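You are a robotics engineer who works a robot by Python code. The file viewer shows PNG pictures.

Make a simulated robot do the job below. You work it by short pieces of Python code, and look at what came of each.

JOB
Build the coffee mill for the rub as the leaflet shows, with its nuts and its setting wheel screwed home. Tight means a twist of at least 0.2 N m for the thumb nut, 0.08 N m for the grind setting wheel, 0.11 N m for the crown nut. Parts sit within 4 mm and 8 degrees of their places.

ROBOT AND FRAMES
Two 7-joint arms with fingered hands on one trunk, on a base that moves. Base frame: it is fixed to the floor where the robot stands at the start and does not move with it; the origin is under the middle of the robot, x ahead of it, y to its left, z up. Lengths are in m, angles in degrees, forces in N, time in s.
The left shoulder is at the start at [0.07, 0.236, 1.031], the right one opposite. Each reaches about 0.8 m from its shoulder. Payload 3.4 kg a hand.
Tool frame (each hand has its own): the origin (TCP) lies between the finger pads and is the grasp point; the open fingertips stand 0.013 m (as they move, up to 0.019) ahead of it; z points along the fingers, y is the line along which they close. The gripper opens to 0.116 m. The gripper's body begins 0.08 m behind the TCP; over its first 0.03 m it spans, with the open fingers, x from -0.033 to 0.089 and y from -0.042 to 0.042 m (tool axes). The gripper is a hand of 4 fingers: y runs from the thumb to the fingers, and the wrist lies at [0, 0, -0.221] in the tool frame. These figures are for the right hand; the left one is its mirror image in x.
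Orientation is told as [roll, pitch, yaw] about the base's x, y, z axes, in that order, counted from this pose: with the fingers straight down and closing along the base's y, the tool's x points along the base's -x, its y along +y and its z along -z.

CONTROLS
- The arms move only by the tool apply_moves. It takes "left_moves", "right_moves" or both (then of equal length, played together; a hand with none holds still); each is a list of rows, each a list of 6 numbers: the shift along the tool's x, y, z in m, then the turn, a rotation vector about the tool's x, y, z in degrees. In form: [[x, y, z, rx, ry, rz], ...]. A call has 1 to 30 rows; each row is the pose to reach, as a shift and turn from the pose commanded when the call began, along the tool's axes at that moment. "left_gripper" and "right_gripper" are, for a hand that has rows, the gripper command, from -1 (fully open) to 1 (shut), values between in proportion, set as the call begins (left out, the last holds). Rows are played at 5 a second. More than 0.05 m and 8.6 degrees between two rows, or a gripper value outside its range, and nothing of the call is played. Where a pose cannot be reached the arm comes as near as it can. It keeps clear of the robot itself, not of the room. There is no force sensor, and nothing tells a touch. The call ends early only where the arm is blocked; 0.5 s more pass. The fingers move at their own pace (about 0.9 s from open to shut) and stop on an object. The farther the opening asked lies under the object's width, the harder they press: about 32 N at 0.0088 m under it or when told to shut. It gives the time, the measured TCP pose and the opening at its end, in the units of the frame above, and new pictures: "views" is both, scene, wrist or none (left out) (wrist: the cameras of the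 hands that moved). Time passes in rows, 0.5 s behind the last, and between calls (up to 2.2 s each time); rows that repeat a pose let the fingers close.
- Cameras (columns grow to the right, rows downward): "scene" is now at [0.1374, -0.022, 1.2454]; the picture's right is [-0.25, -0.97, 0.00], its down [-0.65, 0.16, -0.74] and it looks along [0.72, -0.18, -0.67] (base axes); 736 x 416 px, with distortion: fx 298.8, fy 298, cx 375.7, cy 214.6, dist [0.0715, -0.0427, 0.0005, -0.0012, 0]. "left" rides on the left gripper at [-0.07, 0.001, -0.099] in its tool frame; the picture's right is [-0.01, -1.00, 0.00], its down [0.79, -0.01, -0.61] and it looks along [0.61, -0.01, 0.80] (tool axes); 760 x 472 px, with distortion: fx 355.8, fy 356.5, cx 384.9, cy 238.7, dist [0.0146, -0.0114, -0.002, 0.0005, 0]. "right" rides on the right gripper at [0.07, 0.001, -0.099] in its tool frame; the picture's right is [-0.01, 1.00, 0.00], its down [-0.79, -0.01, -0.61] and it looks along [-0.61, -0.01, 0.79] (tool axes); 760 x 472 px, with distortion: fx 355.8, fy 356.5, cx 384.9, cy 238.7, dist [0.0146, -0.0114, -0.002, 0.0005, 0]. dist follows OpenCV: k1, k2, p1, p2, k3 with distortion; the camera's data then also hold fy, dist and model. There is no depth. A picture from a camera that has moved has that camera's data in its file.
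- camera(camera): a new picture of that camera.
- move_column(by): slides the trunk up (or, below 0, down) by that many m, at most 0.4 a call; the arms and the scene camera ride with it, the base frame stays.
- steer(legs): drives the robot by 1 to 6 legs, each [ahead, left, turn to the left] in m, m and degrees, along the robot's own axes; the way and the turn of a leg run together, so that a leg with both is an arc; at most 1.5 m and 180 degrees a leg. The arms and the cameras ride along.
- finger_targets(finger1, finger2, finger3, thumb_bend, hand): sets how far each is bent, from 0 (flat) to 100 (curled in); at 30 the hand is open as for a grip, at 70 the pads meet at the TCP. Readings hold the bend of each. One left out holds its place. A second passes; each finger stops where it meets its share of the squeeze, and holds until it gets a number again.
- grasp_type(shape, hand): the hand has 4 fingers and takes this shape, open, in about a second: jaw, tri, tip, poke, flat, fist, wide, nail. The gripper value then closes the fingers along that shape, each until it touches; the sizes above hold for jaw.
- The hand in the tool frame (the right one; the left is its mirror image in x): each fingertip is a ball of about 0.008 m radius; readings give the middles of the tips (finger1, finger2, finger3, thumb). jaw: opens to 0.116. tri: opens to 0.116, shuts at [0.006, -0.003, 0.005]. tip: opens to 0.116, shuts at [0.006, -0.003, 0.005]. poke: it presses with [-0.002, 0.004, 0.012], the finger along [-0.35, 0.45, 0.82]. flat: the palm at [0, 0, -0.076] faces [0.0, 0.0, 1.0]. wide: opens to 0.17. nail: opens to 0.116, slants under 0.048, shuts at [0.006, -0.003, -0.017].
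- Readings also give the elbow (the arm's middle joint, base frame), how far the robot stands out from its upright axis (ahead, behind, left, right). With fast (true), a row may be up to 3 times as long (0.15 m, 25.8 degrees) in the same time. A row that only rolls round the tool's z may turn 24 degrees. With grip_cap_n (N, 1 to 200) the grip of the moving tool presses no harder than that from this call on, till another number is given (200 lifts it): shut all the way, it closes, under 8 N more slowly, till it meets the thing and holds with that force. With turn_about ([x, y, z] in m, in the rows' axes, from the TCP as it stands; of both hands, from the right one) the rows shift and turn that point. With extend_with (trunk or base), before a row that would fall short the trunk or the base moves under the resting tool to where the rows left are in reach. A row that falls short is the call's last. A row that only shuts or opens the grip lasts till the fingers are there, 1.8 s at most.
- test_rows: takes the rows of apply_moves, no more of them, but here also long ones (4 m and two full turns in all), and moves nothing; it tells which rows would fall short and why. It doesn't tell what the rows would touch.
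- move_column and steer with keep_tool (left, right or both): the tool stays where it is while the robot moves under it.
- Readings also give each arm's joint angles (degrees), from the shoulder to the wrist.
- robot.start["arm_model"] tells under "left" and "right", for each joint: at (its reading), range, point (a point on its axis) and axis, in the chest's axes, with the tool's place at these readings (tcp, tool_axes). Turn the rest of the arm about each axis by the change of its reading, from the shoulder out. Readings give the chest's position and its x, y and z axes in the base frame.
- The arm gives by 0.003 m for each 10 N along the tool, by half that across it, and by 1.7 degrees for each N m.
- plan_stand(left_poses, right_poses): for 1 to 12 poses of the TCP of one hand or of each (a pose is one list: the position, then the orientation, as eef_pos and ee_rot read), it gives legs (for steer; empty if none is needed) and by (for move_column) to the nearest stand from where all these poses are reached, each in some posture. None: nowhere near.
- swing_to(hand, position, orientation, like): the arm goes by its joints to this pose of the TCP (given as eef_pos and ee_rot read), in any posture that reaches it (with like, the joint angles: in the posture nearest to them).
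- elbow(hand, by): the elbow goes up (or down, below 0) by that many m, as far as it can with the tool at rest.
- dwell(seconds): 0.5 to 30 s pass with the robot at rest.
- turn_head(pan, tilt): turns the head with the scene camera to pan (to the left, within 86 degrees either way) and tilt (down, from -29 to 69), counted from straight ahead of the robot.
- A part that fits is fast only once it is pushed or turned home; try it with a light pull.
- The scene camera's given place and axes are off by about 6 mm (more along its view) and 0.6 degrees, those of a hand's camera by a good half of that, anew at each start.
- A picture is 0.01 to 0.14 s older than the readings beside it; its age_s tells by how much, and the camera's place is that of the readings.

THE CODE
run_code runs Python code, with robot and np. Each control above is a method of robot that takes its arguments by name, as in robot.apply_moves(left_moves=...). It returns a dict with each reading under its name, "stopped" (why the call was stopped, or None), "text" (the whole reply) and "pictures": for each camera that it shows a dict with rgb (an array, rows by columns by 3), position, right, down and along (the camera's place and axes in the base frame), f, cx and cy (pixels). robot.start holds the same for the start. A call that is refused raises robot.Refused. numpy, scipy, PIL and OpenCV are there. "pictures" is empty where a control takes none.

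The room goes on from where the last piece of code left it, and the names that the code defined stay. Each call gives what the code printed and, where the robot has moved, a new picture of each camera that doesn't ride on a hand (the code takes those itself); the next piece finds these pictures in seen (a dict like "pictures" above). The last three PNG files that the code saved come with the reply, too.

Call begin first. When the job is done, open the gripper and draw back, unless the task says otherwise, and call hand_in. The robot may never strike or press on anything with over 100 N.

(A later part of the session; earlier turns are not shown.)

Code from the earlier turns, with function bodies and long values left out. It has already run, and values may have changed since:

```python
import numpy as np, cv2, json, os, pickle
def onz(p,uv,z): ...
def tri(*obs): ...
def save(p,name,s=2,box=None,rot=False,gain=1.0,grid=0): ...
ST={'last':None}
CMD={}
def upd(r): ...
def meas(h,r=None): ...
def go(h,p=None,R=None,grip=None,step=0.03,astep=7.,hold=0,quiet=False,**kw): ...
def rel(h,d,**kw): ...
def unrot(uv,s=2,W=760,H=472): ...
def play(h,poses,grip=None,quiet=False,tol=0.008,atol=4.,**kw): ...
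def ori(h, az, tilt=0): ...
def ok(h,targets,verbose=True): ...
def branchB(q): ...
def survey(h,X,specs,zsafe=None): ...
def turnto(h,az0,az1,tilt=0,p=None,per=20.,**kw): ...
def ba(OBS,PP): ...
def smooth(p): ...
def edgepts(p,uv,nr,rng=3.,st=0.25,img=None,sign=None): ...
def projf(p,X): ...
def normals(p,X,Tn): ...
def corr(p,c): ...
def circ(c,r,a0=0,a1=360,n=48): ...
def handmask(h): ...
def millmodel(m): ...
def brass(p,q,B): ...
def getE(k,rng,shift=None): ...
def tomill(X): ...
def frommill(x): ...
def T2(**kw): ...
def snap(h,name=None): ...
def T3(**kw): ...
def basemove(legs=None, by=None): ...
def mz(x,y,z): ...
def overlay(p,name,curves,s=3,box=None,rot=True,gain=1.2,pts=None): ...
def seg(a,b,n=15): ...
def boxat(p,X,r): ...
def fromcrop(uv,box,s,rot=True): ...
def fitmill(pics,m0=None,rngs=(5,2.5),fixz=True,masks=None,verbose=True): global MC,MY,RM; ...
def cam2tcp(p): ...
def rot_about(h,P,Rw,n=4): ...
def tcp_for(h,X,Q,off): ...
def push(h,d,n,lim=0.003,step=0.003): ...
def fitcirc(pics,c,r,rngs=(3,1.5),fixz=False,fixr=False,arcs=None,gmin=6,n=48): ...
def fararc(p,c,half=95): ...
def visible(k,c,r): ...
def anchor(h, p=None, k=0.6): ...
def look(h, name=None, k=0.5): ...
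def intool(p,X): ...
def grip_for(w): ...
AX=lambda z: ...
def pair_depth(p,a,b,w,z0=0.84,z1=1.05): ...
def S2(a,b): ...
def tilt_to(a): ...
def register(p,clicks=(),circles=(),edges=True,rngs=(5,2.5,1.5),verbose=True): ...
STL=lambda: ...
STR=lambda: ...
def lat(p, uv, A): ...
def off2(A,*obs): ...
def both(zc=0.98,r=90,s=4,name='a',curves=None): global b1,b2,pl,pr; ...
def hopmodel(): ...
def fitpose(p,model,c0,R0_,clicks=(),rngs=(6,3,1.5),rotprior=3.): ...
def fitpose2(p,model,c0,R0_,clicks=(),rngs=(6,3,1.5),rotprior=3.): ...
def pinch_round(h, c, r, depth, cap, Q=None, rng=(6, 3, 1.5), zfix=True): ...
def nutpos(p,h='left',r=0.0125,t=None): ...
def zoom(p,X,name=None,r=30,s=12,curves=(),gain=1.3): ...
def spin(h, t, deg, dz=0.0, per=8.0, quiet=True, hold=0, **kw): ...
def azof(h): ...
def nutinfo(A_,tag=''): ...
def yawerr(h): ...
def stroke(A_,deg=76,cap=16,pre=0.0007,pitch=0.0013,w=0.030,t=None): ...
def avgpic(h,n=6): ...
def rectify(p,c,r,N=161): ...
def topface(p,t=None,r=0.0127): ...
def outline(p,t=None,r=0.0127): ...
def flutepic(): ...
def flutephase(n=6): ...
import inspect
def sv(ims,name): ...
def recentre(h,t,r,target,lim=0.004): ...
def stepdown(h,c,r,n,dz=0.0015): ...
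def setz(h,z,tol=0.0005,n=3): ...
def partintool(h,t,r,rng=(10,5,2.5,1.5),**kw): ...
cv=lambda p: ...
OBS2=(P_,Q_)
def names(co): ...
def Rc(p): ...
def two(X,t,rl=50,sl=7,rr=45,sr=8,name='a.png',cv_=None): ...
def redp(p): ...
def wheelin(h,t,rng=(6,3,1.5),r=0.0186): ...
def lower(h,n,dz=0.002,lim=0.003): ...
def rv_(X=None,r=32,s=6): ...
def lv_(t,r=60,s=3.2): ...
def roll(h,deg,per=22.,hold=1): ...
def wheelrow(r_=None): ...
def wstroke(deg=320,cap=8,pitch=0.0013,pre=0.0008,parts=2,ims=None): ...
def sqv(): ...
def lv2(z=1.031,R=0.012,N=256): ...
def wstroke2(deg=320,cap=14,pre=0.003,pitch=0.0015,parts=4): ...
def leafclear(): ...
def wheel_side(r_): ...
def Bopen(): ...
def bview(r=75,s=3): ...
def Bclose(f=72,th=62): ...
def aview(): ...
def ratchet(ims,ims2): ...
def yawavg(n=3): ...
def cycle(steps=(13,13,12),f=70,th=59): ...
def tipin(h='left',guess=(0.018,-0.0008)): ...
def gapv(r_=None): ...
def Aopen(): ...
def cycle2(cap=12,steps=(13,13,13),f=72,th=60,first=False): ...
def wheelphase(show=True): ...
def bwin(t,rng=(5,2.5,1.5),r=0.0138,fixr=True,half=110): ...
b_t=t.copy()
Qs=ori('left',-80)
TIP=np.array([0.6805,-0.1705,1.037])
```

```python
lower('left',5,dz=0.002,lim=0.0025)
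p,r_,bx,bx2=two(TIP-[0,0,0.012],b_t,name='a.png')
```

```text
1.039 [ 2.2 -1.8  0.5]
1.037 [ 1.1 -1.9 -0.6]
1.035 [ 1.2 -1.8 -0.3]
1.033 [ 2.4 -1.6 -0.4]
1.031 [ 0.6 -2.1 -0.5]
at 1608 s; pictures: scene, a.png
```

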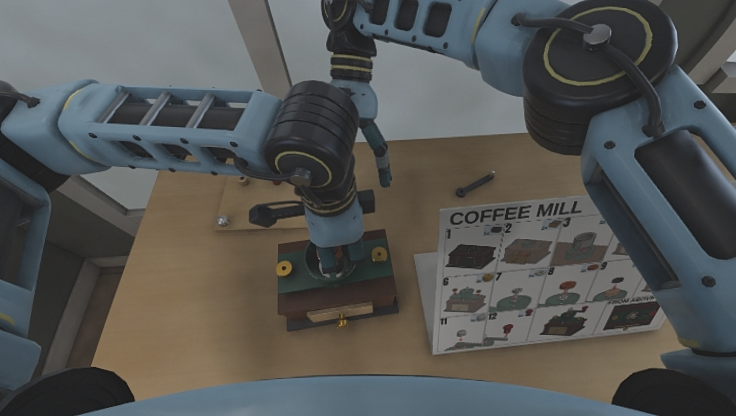

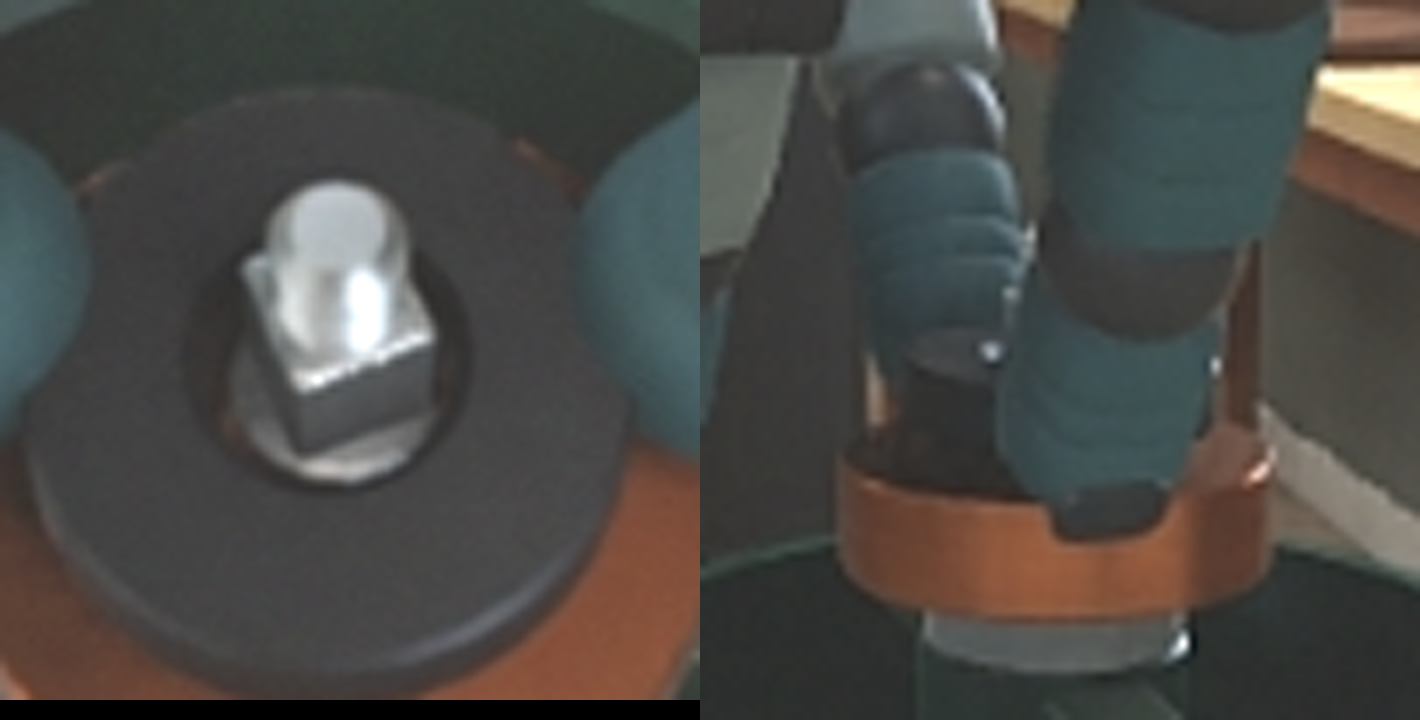

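```python
go('left',grip=grip_for(0.040),hold=3,quiet=True)
rel('left',[0,0,0.02],step=0.007,quiet=True); rel('left',[0,0,0.05],step=0.02,hold=1)
p=look('left',k=0); im,bx=zoom(p,TIP-[0,0,0.015],r=50,s=7)
r_=avgpic('right',3); im2,bx2=zoom(r_,TIP-[0,0,0.02],r=45,s=8,gain=1.7); sv([im,im2],'a.png')
```

```text
t=1612.5 left pos=[ 0.6869 -0.1931  1.0998] rot=[0.0, 0.4, 100.2] err_mm=[ 1.8 -2.1 -1.2] erot=[-0.4 -0.1  0.2] w=0.0407 bend=[56.0, 57.0, 56.0, 56.0] J=[89.7, 29.7, -76.4, 128.6, -81.9, 100.4, 109.6] stop=None
at 1612 s; pictures: scene, a.png
```

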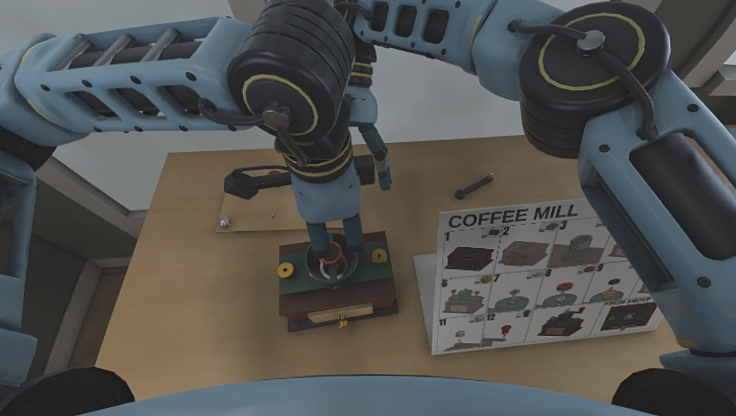

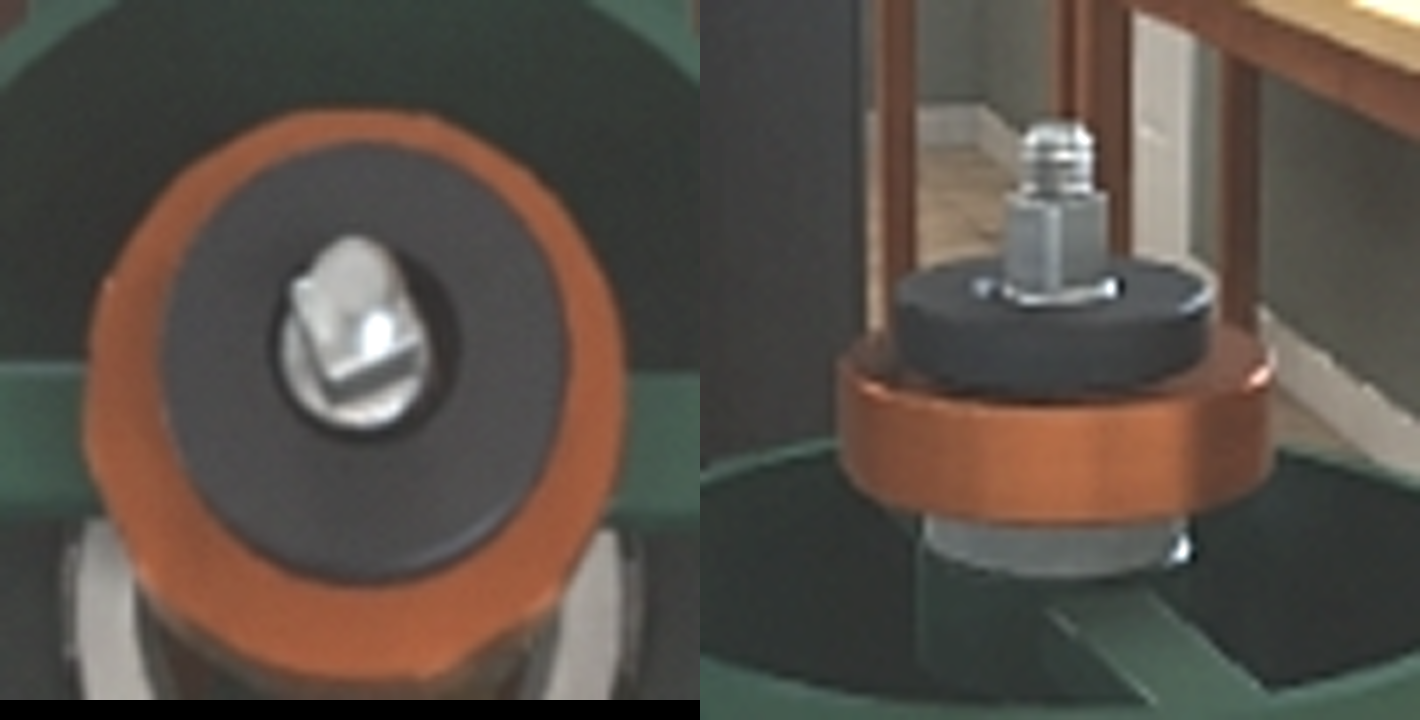

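```python
go('left',[0.72,0.04,1.14],ori('left',-80),grip=-1,quiet=True,grip_cap_n=200)
go('right',OBS2[0]+[0.01,0,0.08],OBS2[1],quiet=True)
go('right',[0.89,-0.30,1.13],ori('right',180,-10),quiet=True); leafclear()
go('right',[0.92,-0.44,1.10],ori('right',200),quiet=True); leafclear()
print(ST['last']['right_joint angles'])
turnto('right',200,315,quiet=True); leafclear(); print(ST['last']['right_joint angles'])
go('right',[0.925,-0.46,1.00],ori('right',315),step=0.02,hold=2); leafclear()
pk1=look('right',k=0); save(pk1,'a.png',rot=True)
```

```text
elbow [ 0.6987 -0.5094  1.3803] clear [0.256, 0.271, 0.188]
elbow [ 0.6656 -0.6104  1.3683] clear [0.264, 0.249, 0.201]
[122.1, 34.2, -124.7, 83.9, -61.8, 78.7, -71.2]
t=1621.2 right pos=[ 0.9187 -0.4407  1.1006] rot=[0.2, 0.1, -54.2] err_mm=[-1.3 -0.7  0.6] erot=[ 0.2 -0.1 -9.2] w=0.1155 bend=[30.0, 30.0, 30.0, 30.0] J=[105.2, 39.6, -99.8, 83.9, -78.4, 91.1, -172.2] stop=None
Traceback (most recent call last):
  File "code198", line 6, in <module>
    turnto('right',200,315,quiet=True); leafclear(); print(ST['last']['right_joint angles'])
    ~~~~~~^^^^^^^^^^^^^^^^^^^^^^^^^^^^
  File "code21", line 3, in turnto
    return play(h,[(p0,ori(h,az0+(az1-az0)*i/n,tilt)) for i in range(1,n+1)],**kw)
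Halt: stopped=None e=0.0016 ea=9.2
at 1621 s; pictures: scene
```

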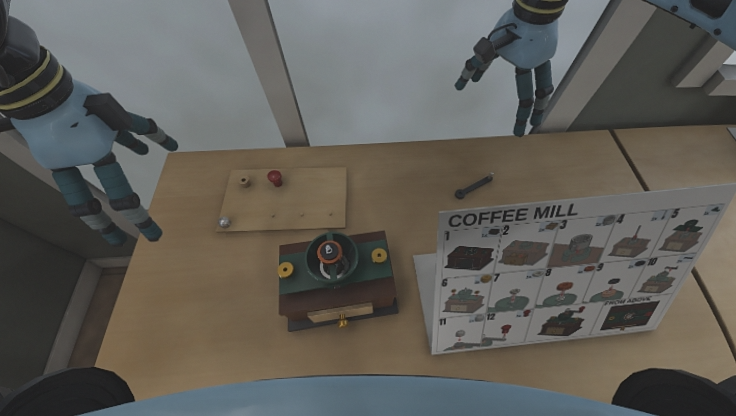

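```python
print(azof('right'),CMD['right'][0])
turnto('right',305.8,140,quiet=False); leafclear()
go('right',[0.925,-0.46,1.00],ori('right',140),step=0.02,hold=2); leafclear()
pk1=look('right',k=0); save(pk1,'a.png',rot=True)
```

```text
-54.88176349556084 [ 0.9187 -0.4407  1.1006]
t=1623.6 right pos=[ 0.9195 -0.4409  1.1005] rot=[0.2, 0.2, 140.2] err_mm=[ 0.8 -0.2 -0.1] erot=[-0.3 -0.   0.2] w=0.1155 bend=[30.0, 30.0, 30.0, 30.0] J=[109.9, 38.6, -107.1, 83.8, -74.3, 87.4, -7.3] stop=None
elbow [ 0.6752 -0.6294  1.328 ] clear [0.233, 0.222, 0.201]
t=1625.8 right pos=[ 0.9241 -0.4604  1.0006] rot=[0.1, 0.1, 140.3] err_mm=[-0.9 -0.4  0.6] erot=[-0.1 -0.   0.3] w=0.1155 bend=[30.0, 30.0, 30.0, 30.0] J=[101.6, 39.8, -112.7, 83.6, -79.3, 76.1, -9.3] stop=None
elbow [ 0.6785 -0.6341  1.2902] clear [0.196, 0.165, 0.204]
at 1626 s; pictures: scene, a.png
```

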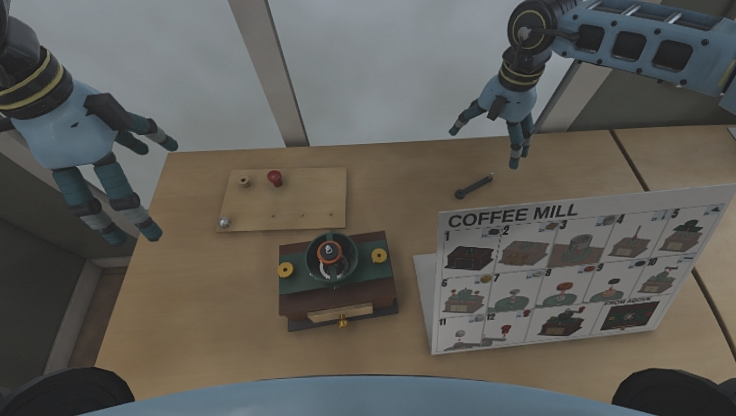

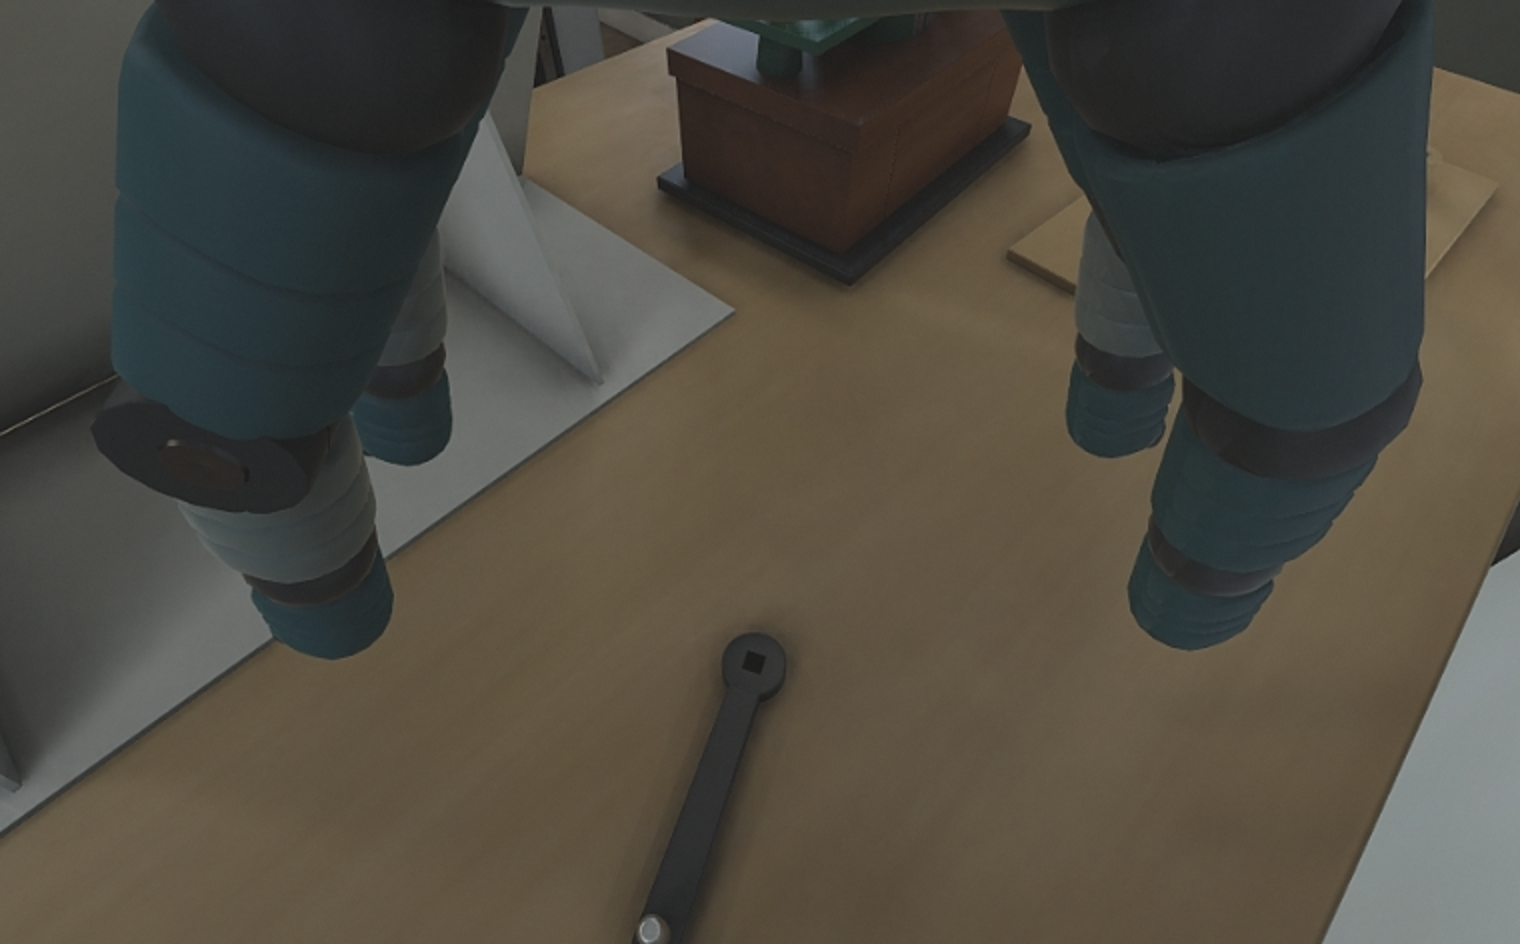

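```python
H0=onz(pk1,unrot([754,661]),0.8485); print(H0)
go('right',[0.975,-0.455,0.925],ori('right',205),step=0.02,hold=2); leafclear()
pk2=avgpic('right',4); save(pk2,'a.png',rot=True,gain=1.6)
sv([zoom(pk2,np.array([0.925,-0.472,0.85]),r=130,s=6,gain=2.4)[0]],'b.png')
```

```text
[ 0.9018 -0.4409  0.8485]
t=1628.4 right pos=[ 0.9761 -0.4534  0.9265] rot=[0.2, -0.1, -154.9] err_mm=[1.1 1.6 1.5] erot=[-0.2  0.   0.1] w=0.1155 bend=[30.0, 30.0, 30.0, 30.0] J=[88.0, 27.3, -108.8, 59.5, -81.6, 72.1, -83.8] stop=None
elbow [ 0.7094 -0.5801  1.2369] clear [0.135, 0.119, 0.256]
at 1628 s; pictures: scene, a.png, b.png
```

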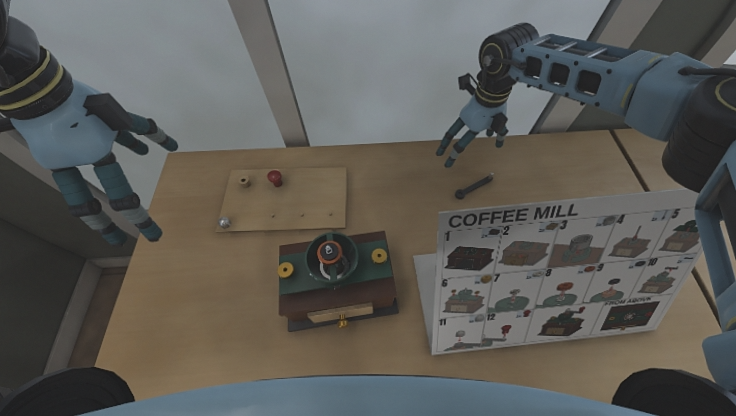

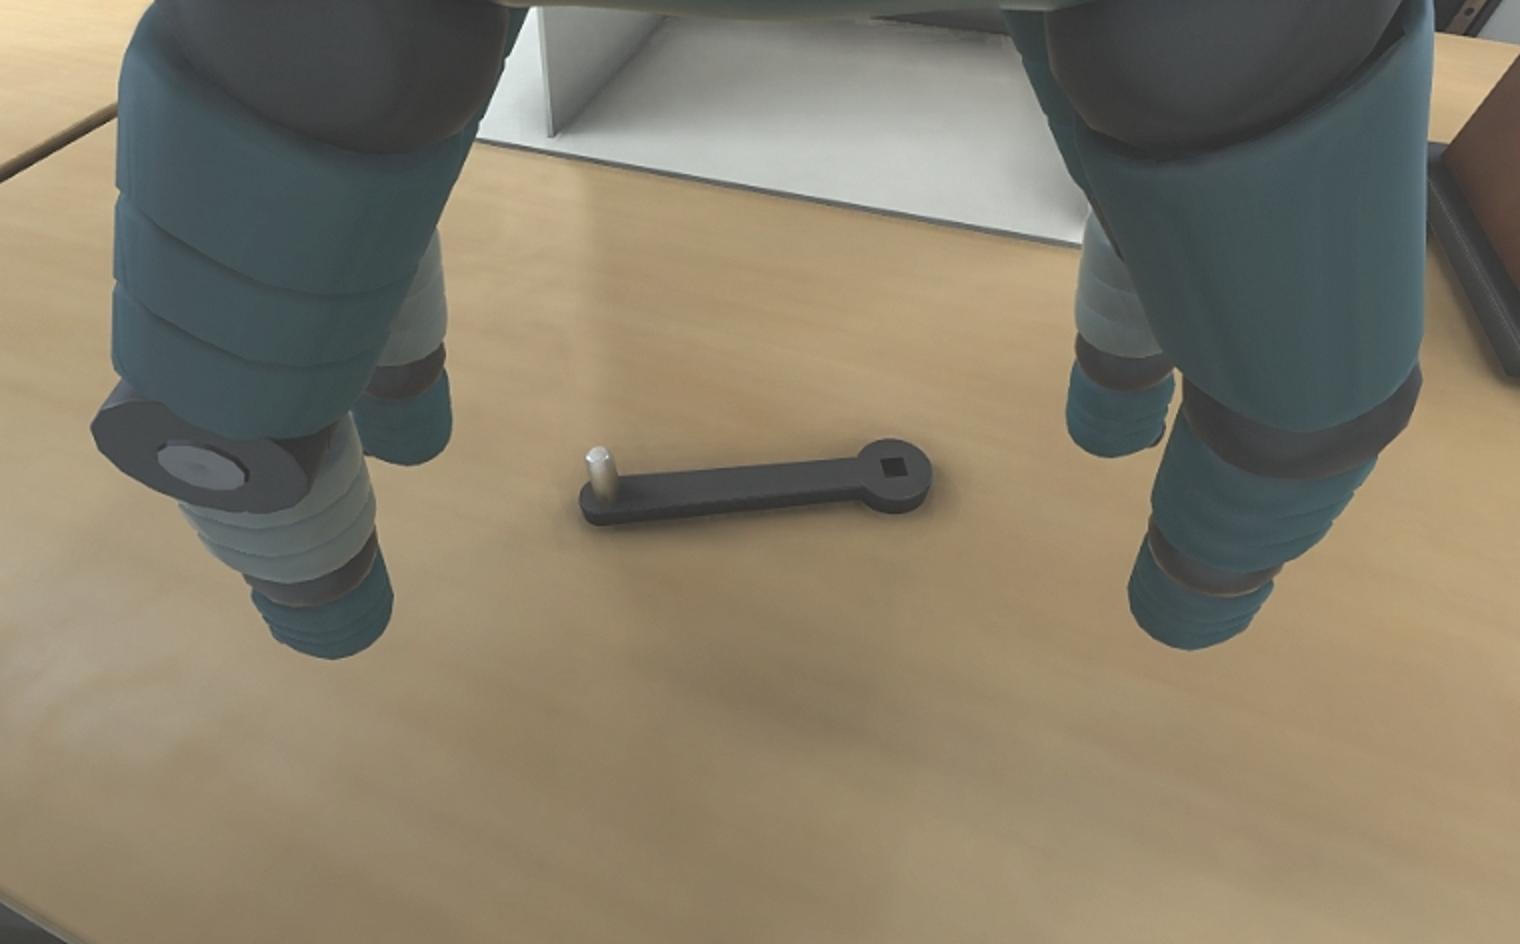

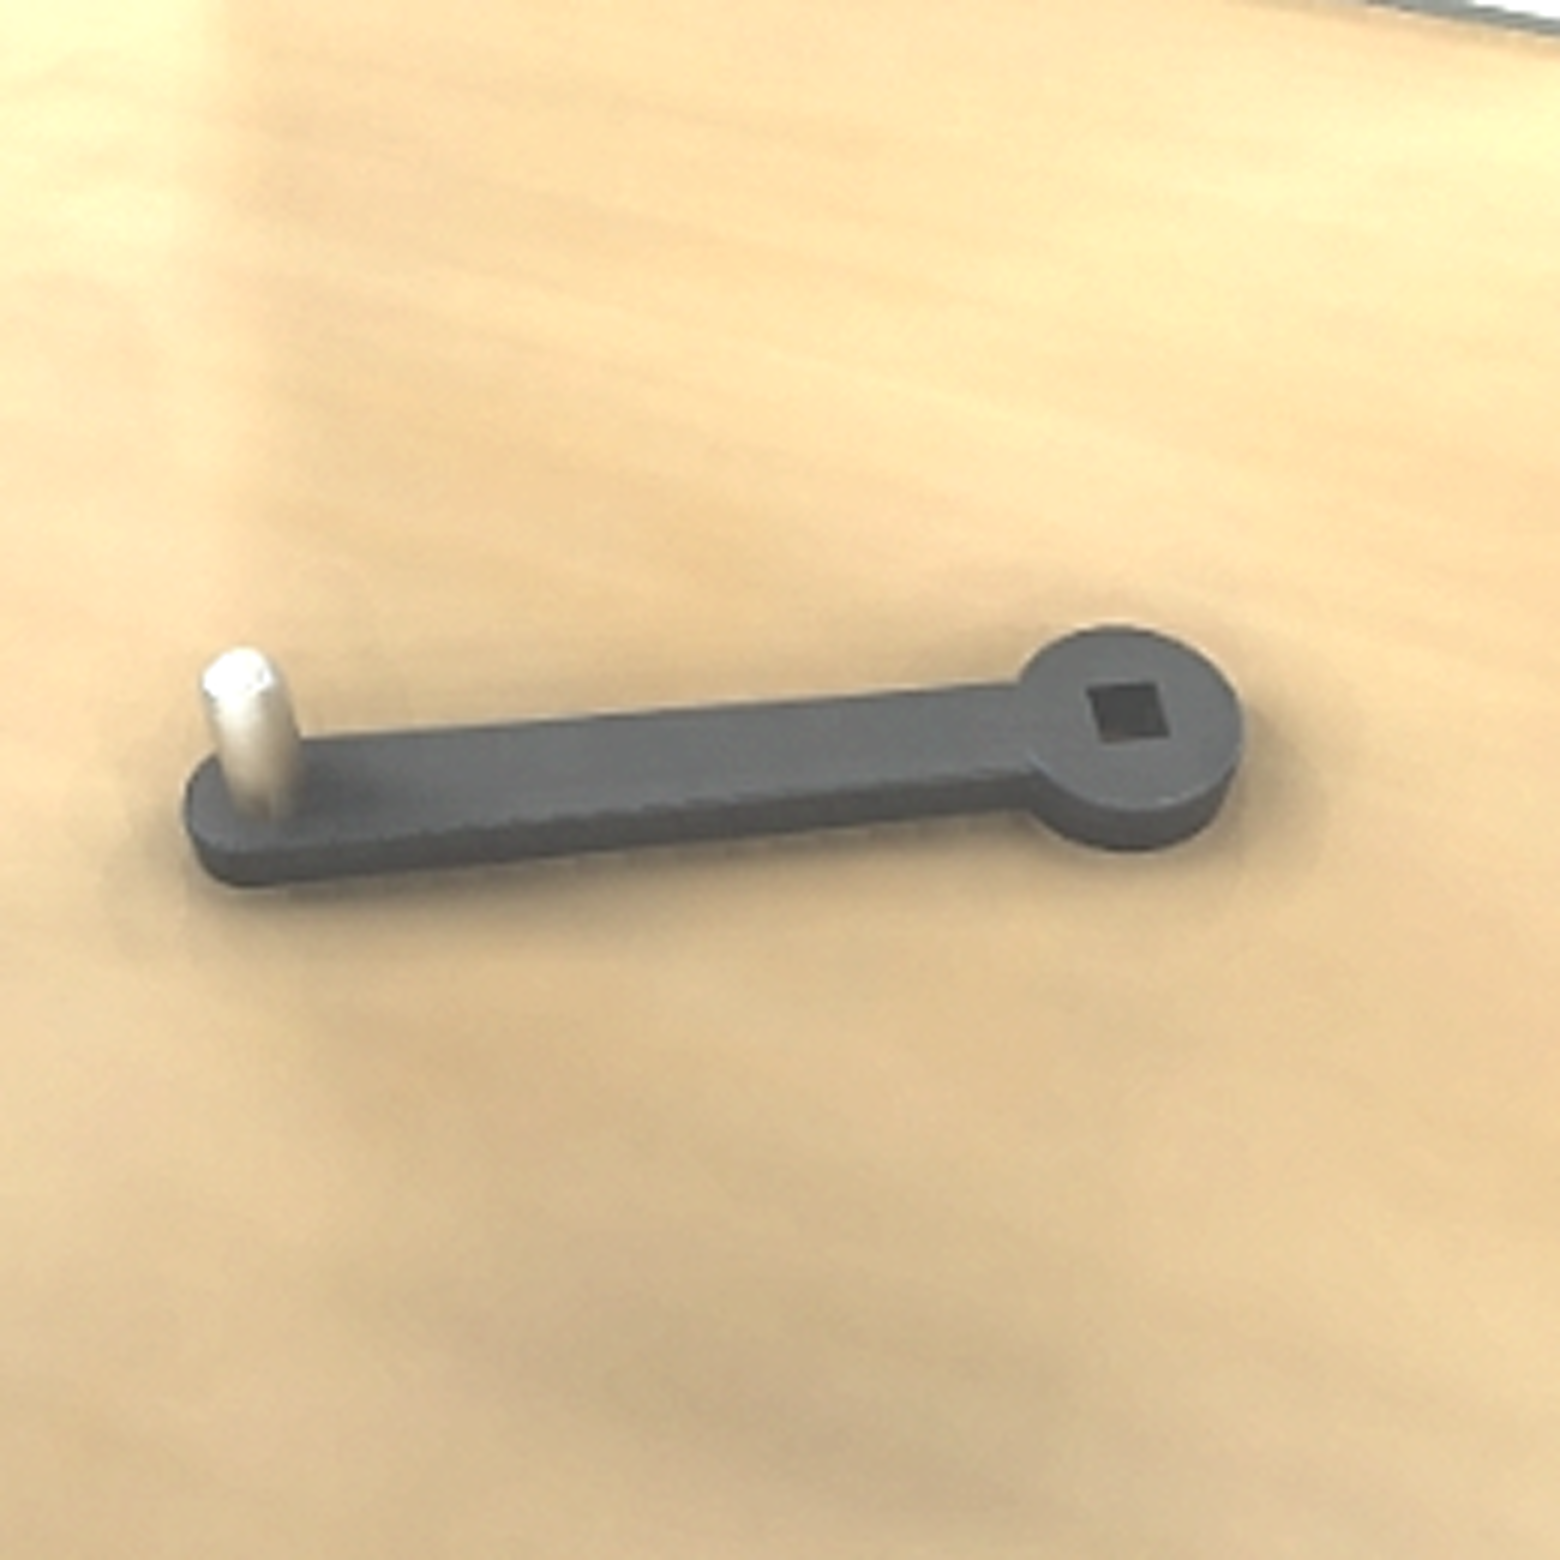

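```python
_,bxk=zoom(pk2,np.array([0.925,-0.472,0.85]),r=130,s=6)
uvH=fromcrop([1127,712],bxk,6); uvP=fromcrop([262,790],bxk,6); uvPt=fromcrop([238,676],bxk,6)
Hh=onz(pk2,uvH,0.849); Pp=onz(pk2,uvP,0.849); print(Hh,Pp,np.linalg.norm(Pp-Hh))
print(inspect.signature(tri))
try: print(tri([pk1,pk2],[unrot([754,661]),uvH]), tri([pk1,pk2],[unrot([651,928]),uvPt]))
except Exception as e: print(e)
ck=np.degrees(np.arctan2(*(Hh-Pp)[1::-1])); print(ck)
Qk=ori('right',ck); uk=np.array([np.cos(np.radians(ck)),np.sin(np.radians(ck)),0])
Hh=np.array([0.9018,-0.4409,0.849]); G_=Hh-0.041*uk
go('right',G_+[0,0,0.085],Qk,grip=grip_for(0.03),step=0.02,hold=1); leafclear()
r=robot.elbow(hand='right',by=0.06); upd(r); leafclear()
go('right',G_+[0,0,0.04],Qk,step=0.015,hold=2); leafclear()
p=look('right',k=0); save(p,'a.png',rot=True,gain=1.5)
```

```text
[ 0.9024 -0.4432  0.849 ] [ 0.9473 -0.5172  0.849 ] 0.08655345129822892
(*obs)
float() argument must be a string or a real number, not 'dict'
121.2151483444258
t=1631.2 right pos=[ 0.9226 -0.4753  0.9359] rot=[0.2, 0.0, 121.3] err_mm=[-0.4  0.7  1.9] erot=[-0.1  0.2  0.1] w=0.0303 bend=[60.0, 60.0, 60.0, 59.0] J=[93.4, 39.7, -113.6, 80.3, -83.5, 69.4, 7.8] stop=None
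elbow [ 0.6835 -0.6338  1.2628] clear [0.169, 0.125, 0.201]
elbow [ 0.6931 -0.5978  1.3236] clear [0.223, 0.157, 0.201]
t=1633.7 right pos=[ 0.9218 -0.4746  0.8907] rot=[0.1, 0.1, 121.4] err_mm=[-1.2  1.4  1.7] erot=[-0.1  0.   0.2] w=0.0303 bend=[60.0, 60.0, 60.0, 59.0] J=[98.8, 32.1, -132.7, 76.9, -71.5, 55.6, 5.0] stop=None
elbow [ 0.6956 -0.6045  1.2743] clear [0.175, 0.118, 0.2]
at 1634 s; pictures: scene, a.png
```

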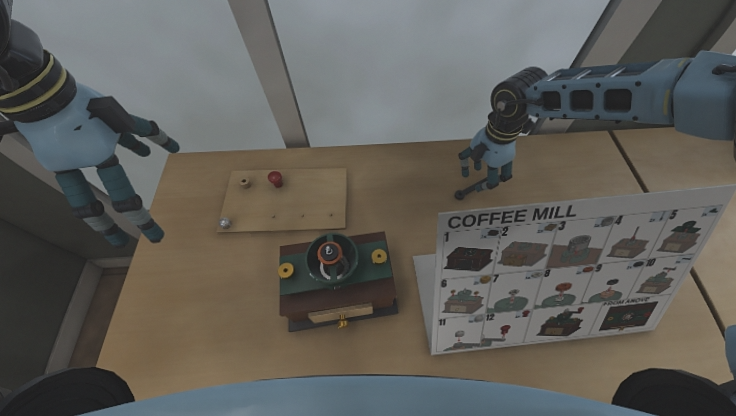

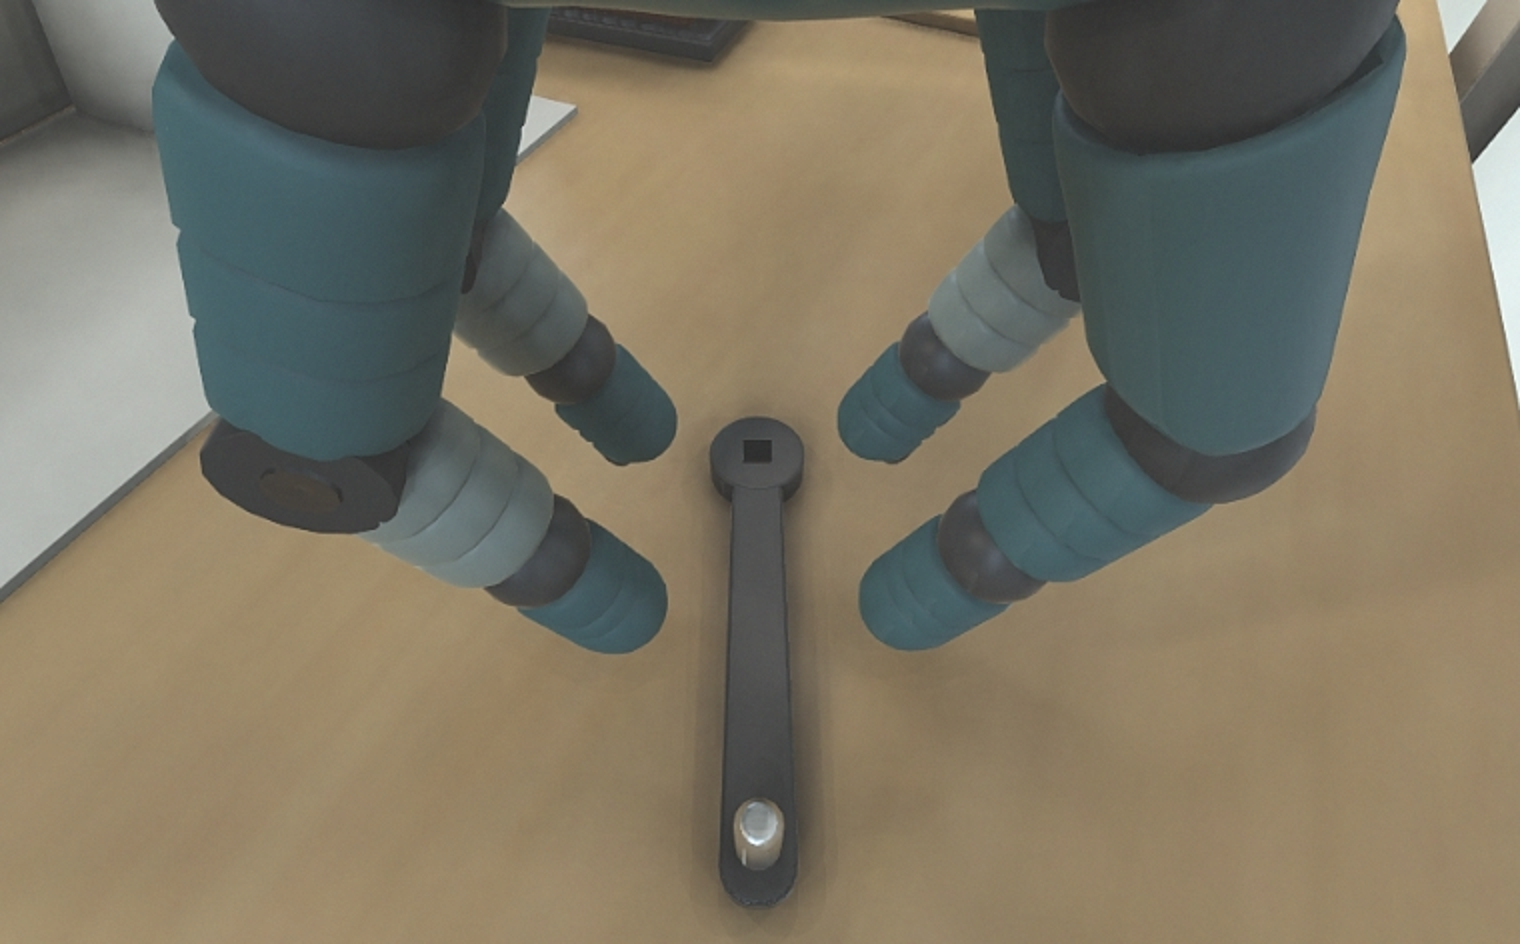

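```python
r=robot.elbow(hand='right',by=0.06); upd(r); leafclear()
def hubin(t,rng=(6,3,1.5),fixr=True,r=0.011):
    p=look('right',k=0); a=azof('right')
    x,e=fitcirc([p],p['T']+p['TQ']@t,r,rngs=rng,fixz=True,fixr=fixr,arcs=[(a-95,a+95)]); return intool(p,x[:3]),x[3],e,p
go('right',G_+[0,0,0.013],Qk,grip=grip_for(0.024),step=0.009,hold=2); leafclear()
for k in range(5):
    rel('right',[0,0,-0.0018],hold=1,quiet=True)
    t,r,e,p=hubin(np.array([-0.041,0,0.008]),fixr=False)
    print(CMD['right'][0][2].round(4),meas('right')[0][2],(t*1000).round(1),round(r*1000,2),[f[2] for f in ST['last']['right_fingertips']])
    if meas('right')[0][2]-CMD['right'][0][2]>0.003: break
leafclear(); save(p,'a.png',rot=True,gain=1.5)
```

```text
elbow [ 0.7073 -0.5767  1.305 ] clear [0.202, 0.136, 0.2]
t=1636.0 right pos=[ 0.9229 -0.4753  0.8631] rot=[0.1, 0.1, 121.4] err_mm=[-0.1  0.7  1.1] erot=[-0.1  0.   0.2] w=0.0236 bend=[62.0, 62.0, 62.0, 62.0] J=[100.1, 25.6, -143.1, 73.7, -61.2, 48.1, 1.2] stop=None
elbow [ 0.7113 -0.5804  1.2764] clear [0.174, 0.116, 0.202]
0.8602 0.8626 [-34.4   0.8   8. ] 11.01 [0.0057, 0.0048, 0.005, 0.0048]
0.8584 0.8589 [-36.    1.3   8. ] 11.34 [0.0057, 0.0048, 0.005, 0.0048]
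0.8566 0.8586 [-38.    0.9   8. ] 11.53 [0.0057, 0.0048, 0.005, 0.0048]
0.8548 0.8544 [-40.5   1.1   8. ] 11.72 [0.0057, 0.0048, 0.005, 0.0048]
0.853 0.8538 [-42.4   1.1   8. ] 11.88 [0.0057, 0.0048, 0.005, 0.0048]
elbow [ 0.7034 -0.5948  1.254 ] clear [0.153, 0.1, 0.204]
at 1639 s; pictures: scene, a.png
```

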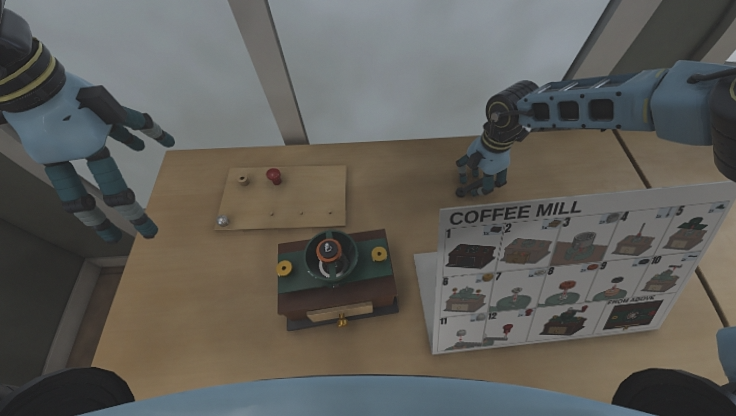

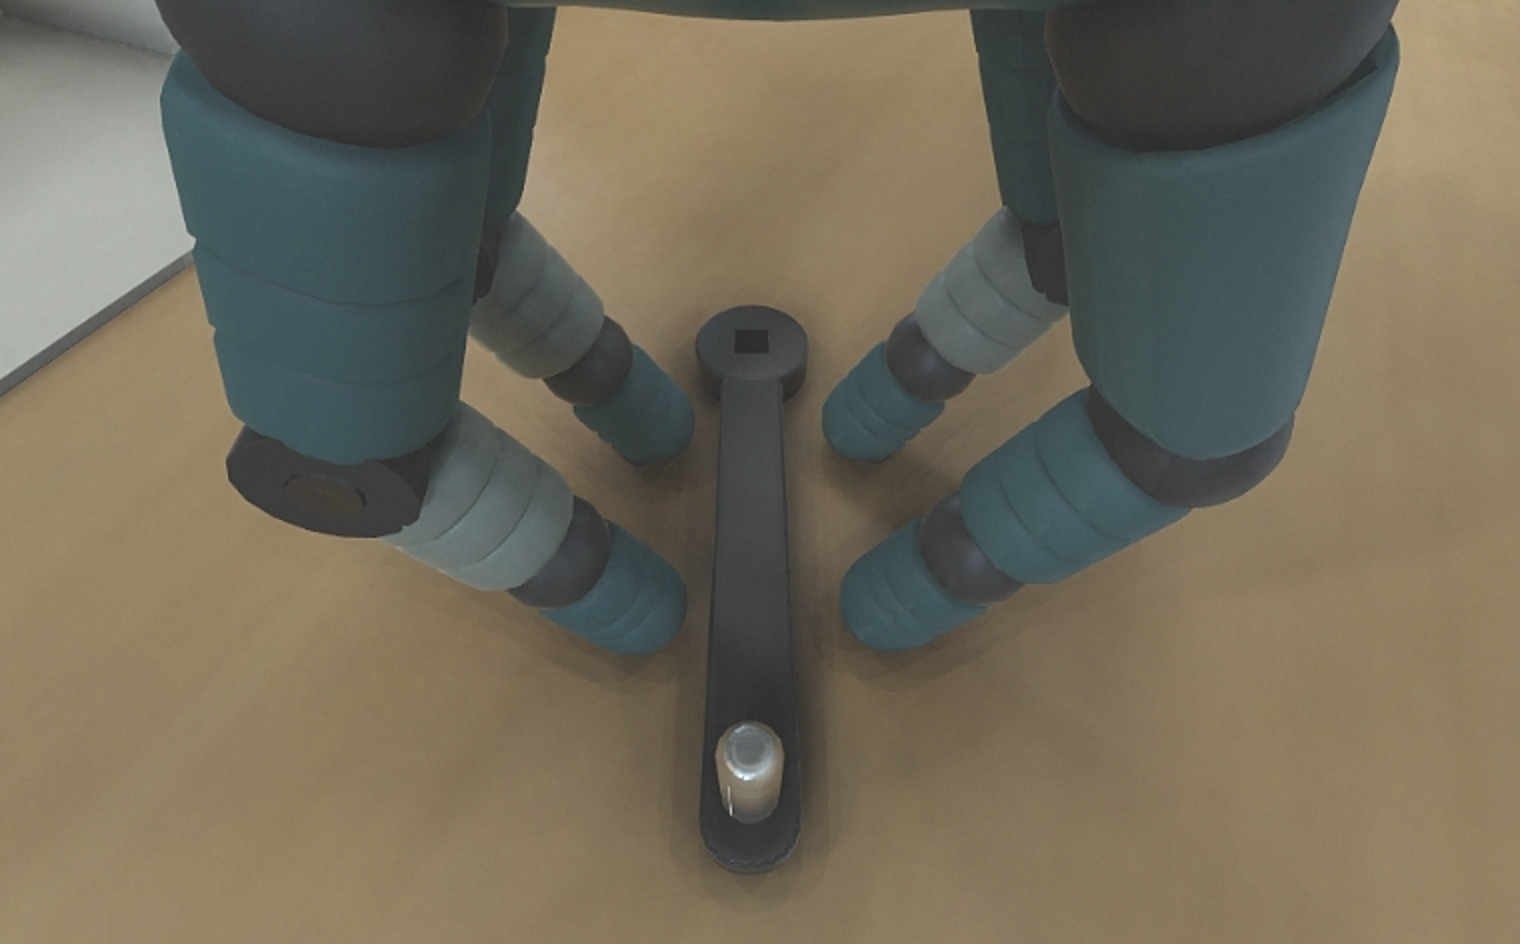

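```python
rel('right',Qk@np.array([0,0.0012,0]),hold=1,quiet=True)
prev=None
for k in range(4):
    t,r,e,p=hubin(np.array([-0.043,0,0.008]),fixr=False)
    print(CMD['right'][0][2].round(4),meas('right')[0][2],(t*1000).round(1),round(r*1000,2),[f[2] for f in ST['last']['right_fingertips']])
    if prev is not None and abs(t[0]-prev)<0.0004: break
    prev=t[0]
    if k<3: rel('right',[0,0,-0.001],hold=1,quiet=True)
leafclear()
```

```text
0.853 0.8535 [-42.7  -0.    8. ] 11.92 [0.0057, 0.0048, 0.005, 0.0048]
0.852 0.8535 [-42.6   0.2   8. ] 11.93 [0.0057, 0.0048, 0.005, 0.0048]
elbow [ 0.7015 -0.5991  1.2473] clear [0.147, 0.095, 0.203]
at 1641 s; pictures: scene
```

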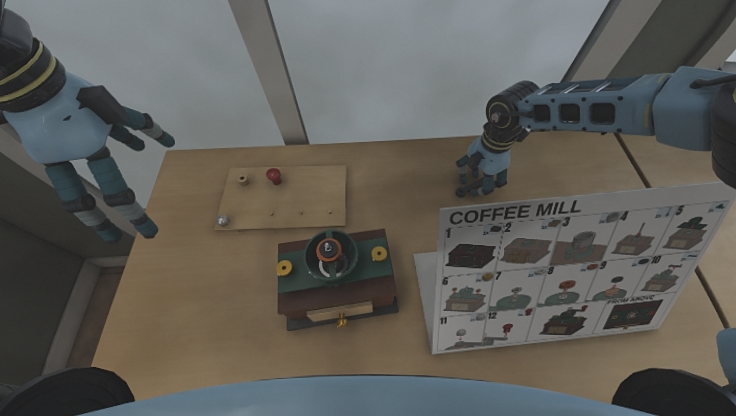

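```python
rel('right',[0,0,0.0005],quiet=True)
p0=look('right',k=0)
go('right',grip=1,hold=4,grip_cap_n=16); print(ST['last']['right_fingertips'])
t,r,e,p1=hubin(np.array([-0.043,0,0.008]),fixr=False); print(t*1000,r)
rel('right',[0,0,0.015],step=0.005,hold=1,quiet=True)
t,r,e,p2=hubin(np.array([-0.043,0,0.008]),fixr=False); print(t*1000,r,ST['last']['right_fingertips'])
r_=robot.elbow(hand='right',by=0.05); upd(r_); leafclear()
sv([np.clip(p['rgb'][::-1,::-1][120:460,250:510].astype(float)*1.6,0,255).repeat(2,0).repeat(2,1) for p in (p0,p1,p2)],'a.png')
```

```text
t=1643.1 right pos=[ 0.9219 -0.4765  0.8579] rot=[0.0, 0.1, 121.4] err_mm=[-0.1  0.1  5.4] erot=[-0.1 -0.1  0.2] w=0.0076 bend=[71.0, 71.0, 72.0, 69.0] J=[93.0, 31.8, -129.2, 73.3, -74.7, 55.1, 4.6] stop=None
[[0.0188, 0.0069, 0.0027], [-0.0193, 0.006, 0.0015], [-0.019, -0.0063, 0.0024], [0.0193, -0.0045, 0.0011]]
[-39.4383   0.2409   8.0112] 0.011390917738756131
[-39.152    0.1631   8.0037] 0.011380659788533296 [[0.0188, 0.0069, 0.0027], [-0.0193, 0.006, 0.0015], [-0.019, -0.0063, 0.0024], [0.0193, -0.0061, 0.0023]]
elbow [ 0.7079 -0.5834  1.2811] clear [0.179, 0.118, 0.199]
at 1646 s; pictures: scene, a.png
```

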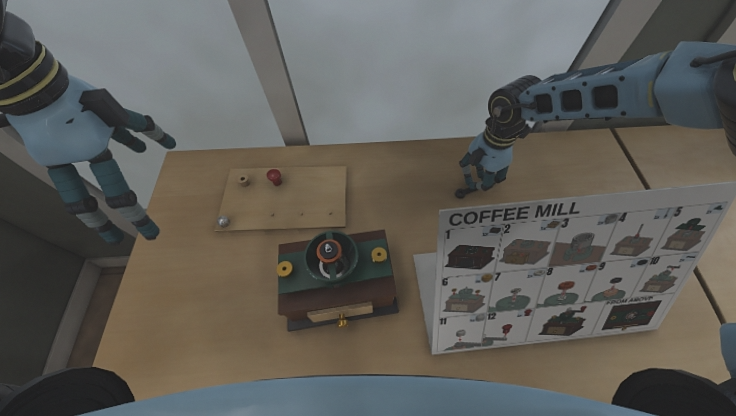

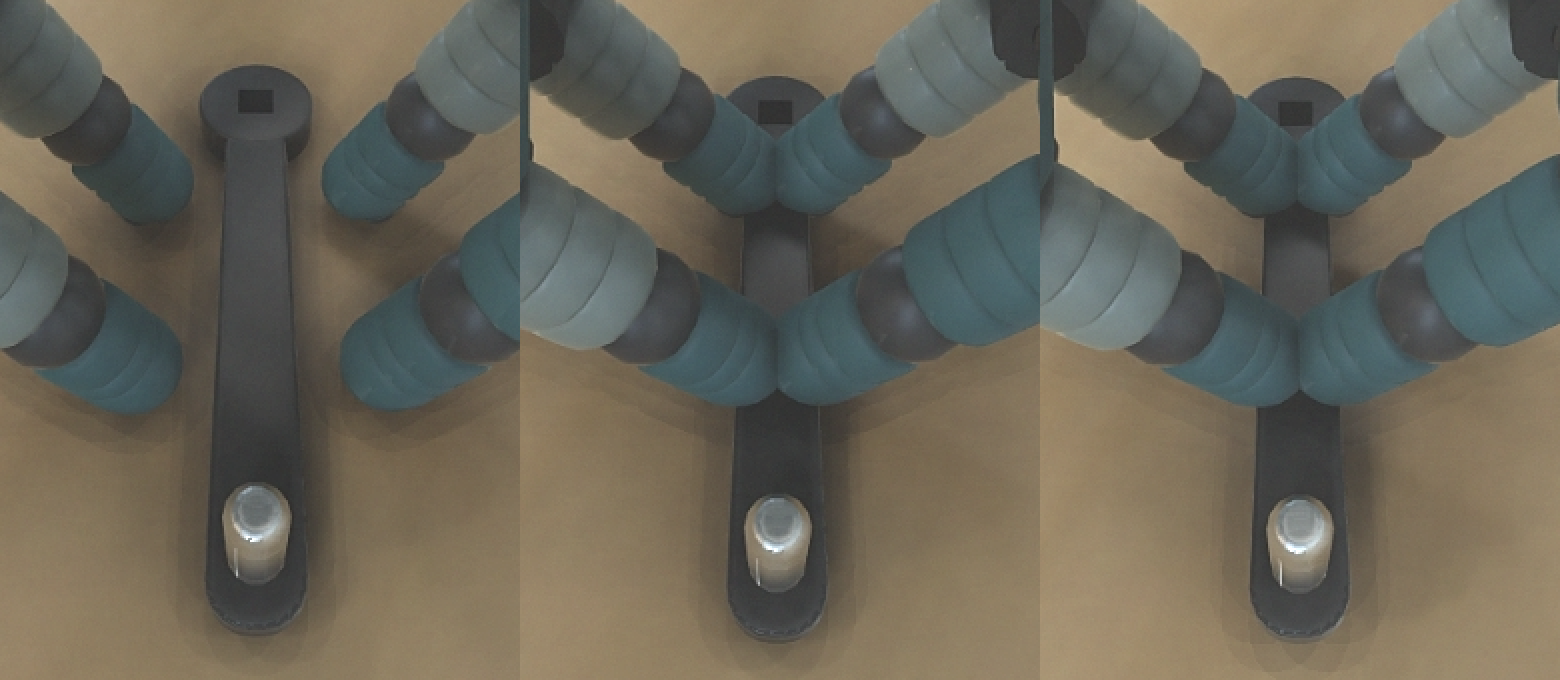

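```python
def pinin(t=np.array([0.047,0,-0.014])):
    p=look('right',k=0); x,e=fitcirc([p],p['T']+p['TQ']@t,0.0028,rngs=(6,3,1.5),fixz=True,n=24); return (intool(p,x[:3])*1000).round(2),round(x[3]*1000,2)
def kstate():
    t,r,e,p=hubin(np.array([-0.039,0,0.008]),fixr=False); print((t*1000).round(2),round(r*1000,2),pinin(),ST['last']['right_fingertips'])
kstate()
P0_,Q0_=CMD['right']
for k in range(2):
    play('right',[(P0_+[0,0,0.012*(i%2)],Q0_) for i in range(1,11)]+[(P0_+0.015*(i%2)*Qk[:,1],Q0_) for i in range(1,11)]+[(P0_,Q0_)],quiet=True)
    kstate(); leafclear()
```

```text
numpy/_core/fromnumeric.py:3860: RuntimeWarning: Mean of empty slice.
  return _methods._mean(a, axis=axis, dtype=dtype,
numpy/_core/_methods.py:144: RuntimeWarning: invalid value encountered in scalar divide
  ret = ret.dtype.type(ret / rcount)
[-42.74  -0.01   7.99] 12.66 (array([ 47.,  -0., -14.]), np.float64(2.8)) [[0.0188, 0.0044, 0.0026], [-0.0188, 0.0058, 0.003], [-0.0188, -0.0068, 0.003], [0.0194, -0.0067, 0.0029]]
[-44.87   1.81   7.98] 9.92 (array([ 48.02,  -6.44, -14.01]), np.float64(10.35)) [[0.0189, 0.0044, 0.0049], [-0.0188, 0.0062, 0.0039], [-0.0198, -0.0041, 0.0031], [0.0188, -0.0053, 0.0045]]
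elbow [ 0.6895 -0.6123  1.2452] clear [0.149, 0.094, 0.199]
[-45.11   0.8    8.  ] 10.91 (array([ 47.,   0., -14.]), np.float64(2.8)) [[0.0189, 0.0044, 0.0049], [-0.0188, 0.0062, 0.0039], [-0.0198, -0.0041, 0.0031], [0.0188, -0.0053, 0.0045]]
elbow [ 0.6889 -0.6166  1.2321] clear [0.137, 0.086, 0.2]
at 1655 s; pictures: scene
```

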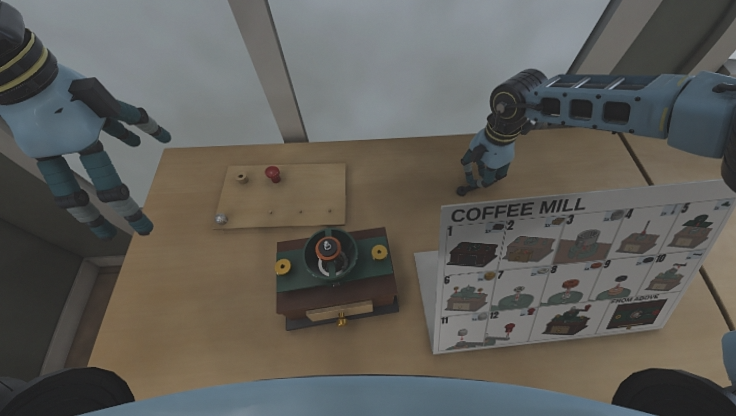

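```python
r_=robot.elbow(hand='right',by=0.08); upd(r_); leafclear()
p=look('right',k=0); save(p,'a.png',rot=True,gain=1.5); print(meas('right')[0],ST['last']['chest position'])
```

```text
elbow [ 0.7055 -0.5749  1.2823] clear [0.18, 0.118, 0.199]
[ 0.9215 -0.4764  0.8683] [0.3858, -0.2415, 1.2409]
at 1656 s; pictures: scene, a.png
```

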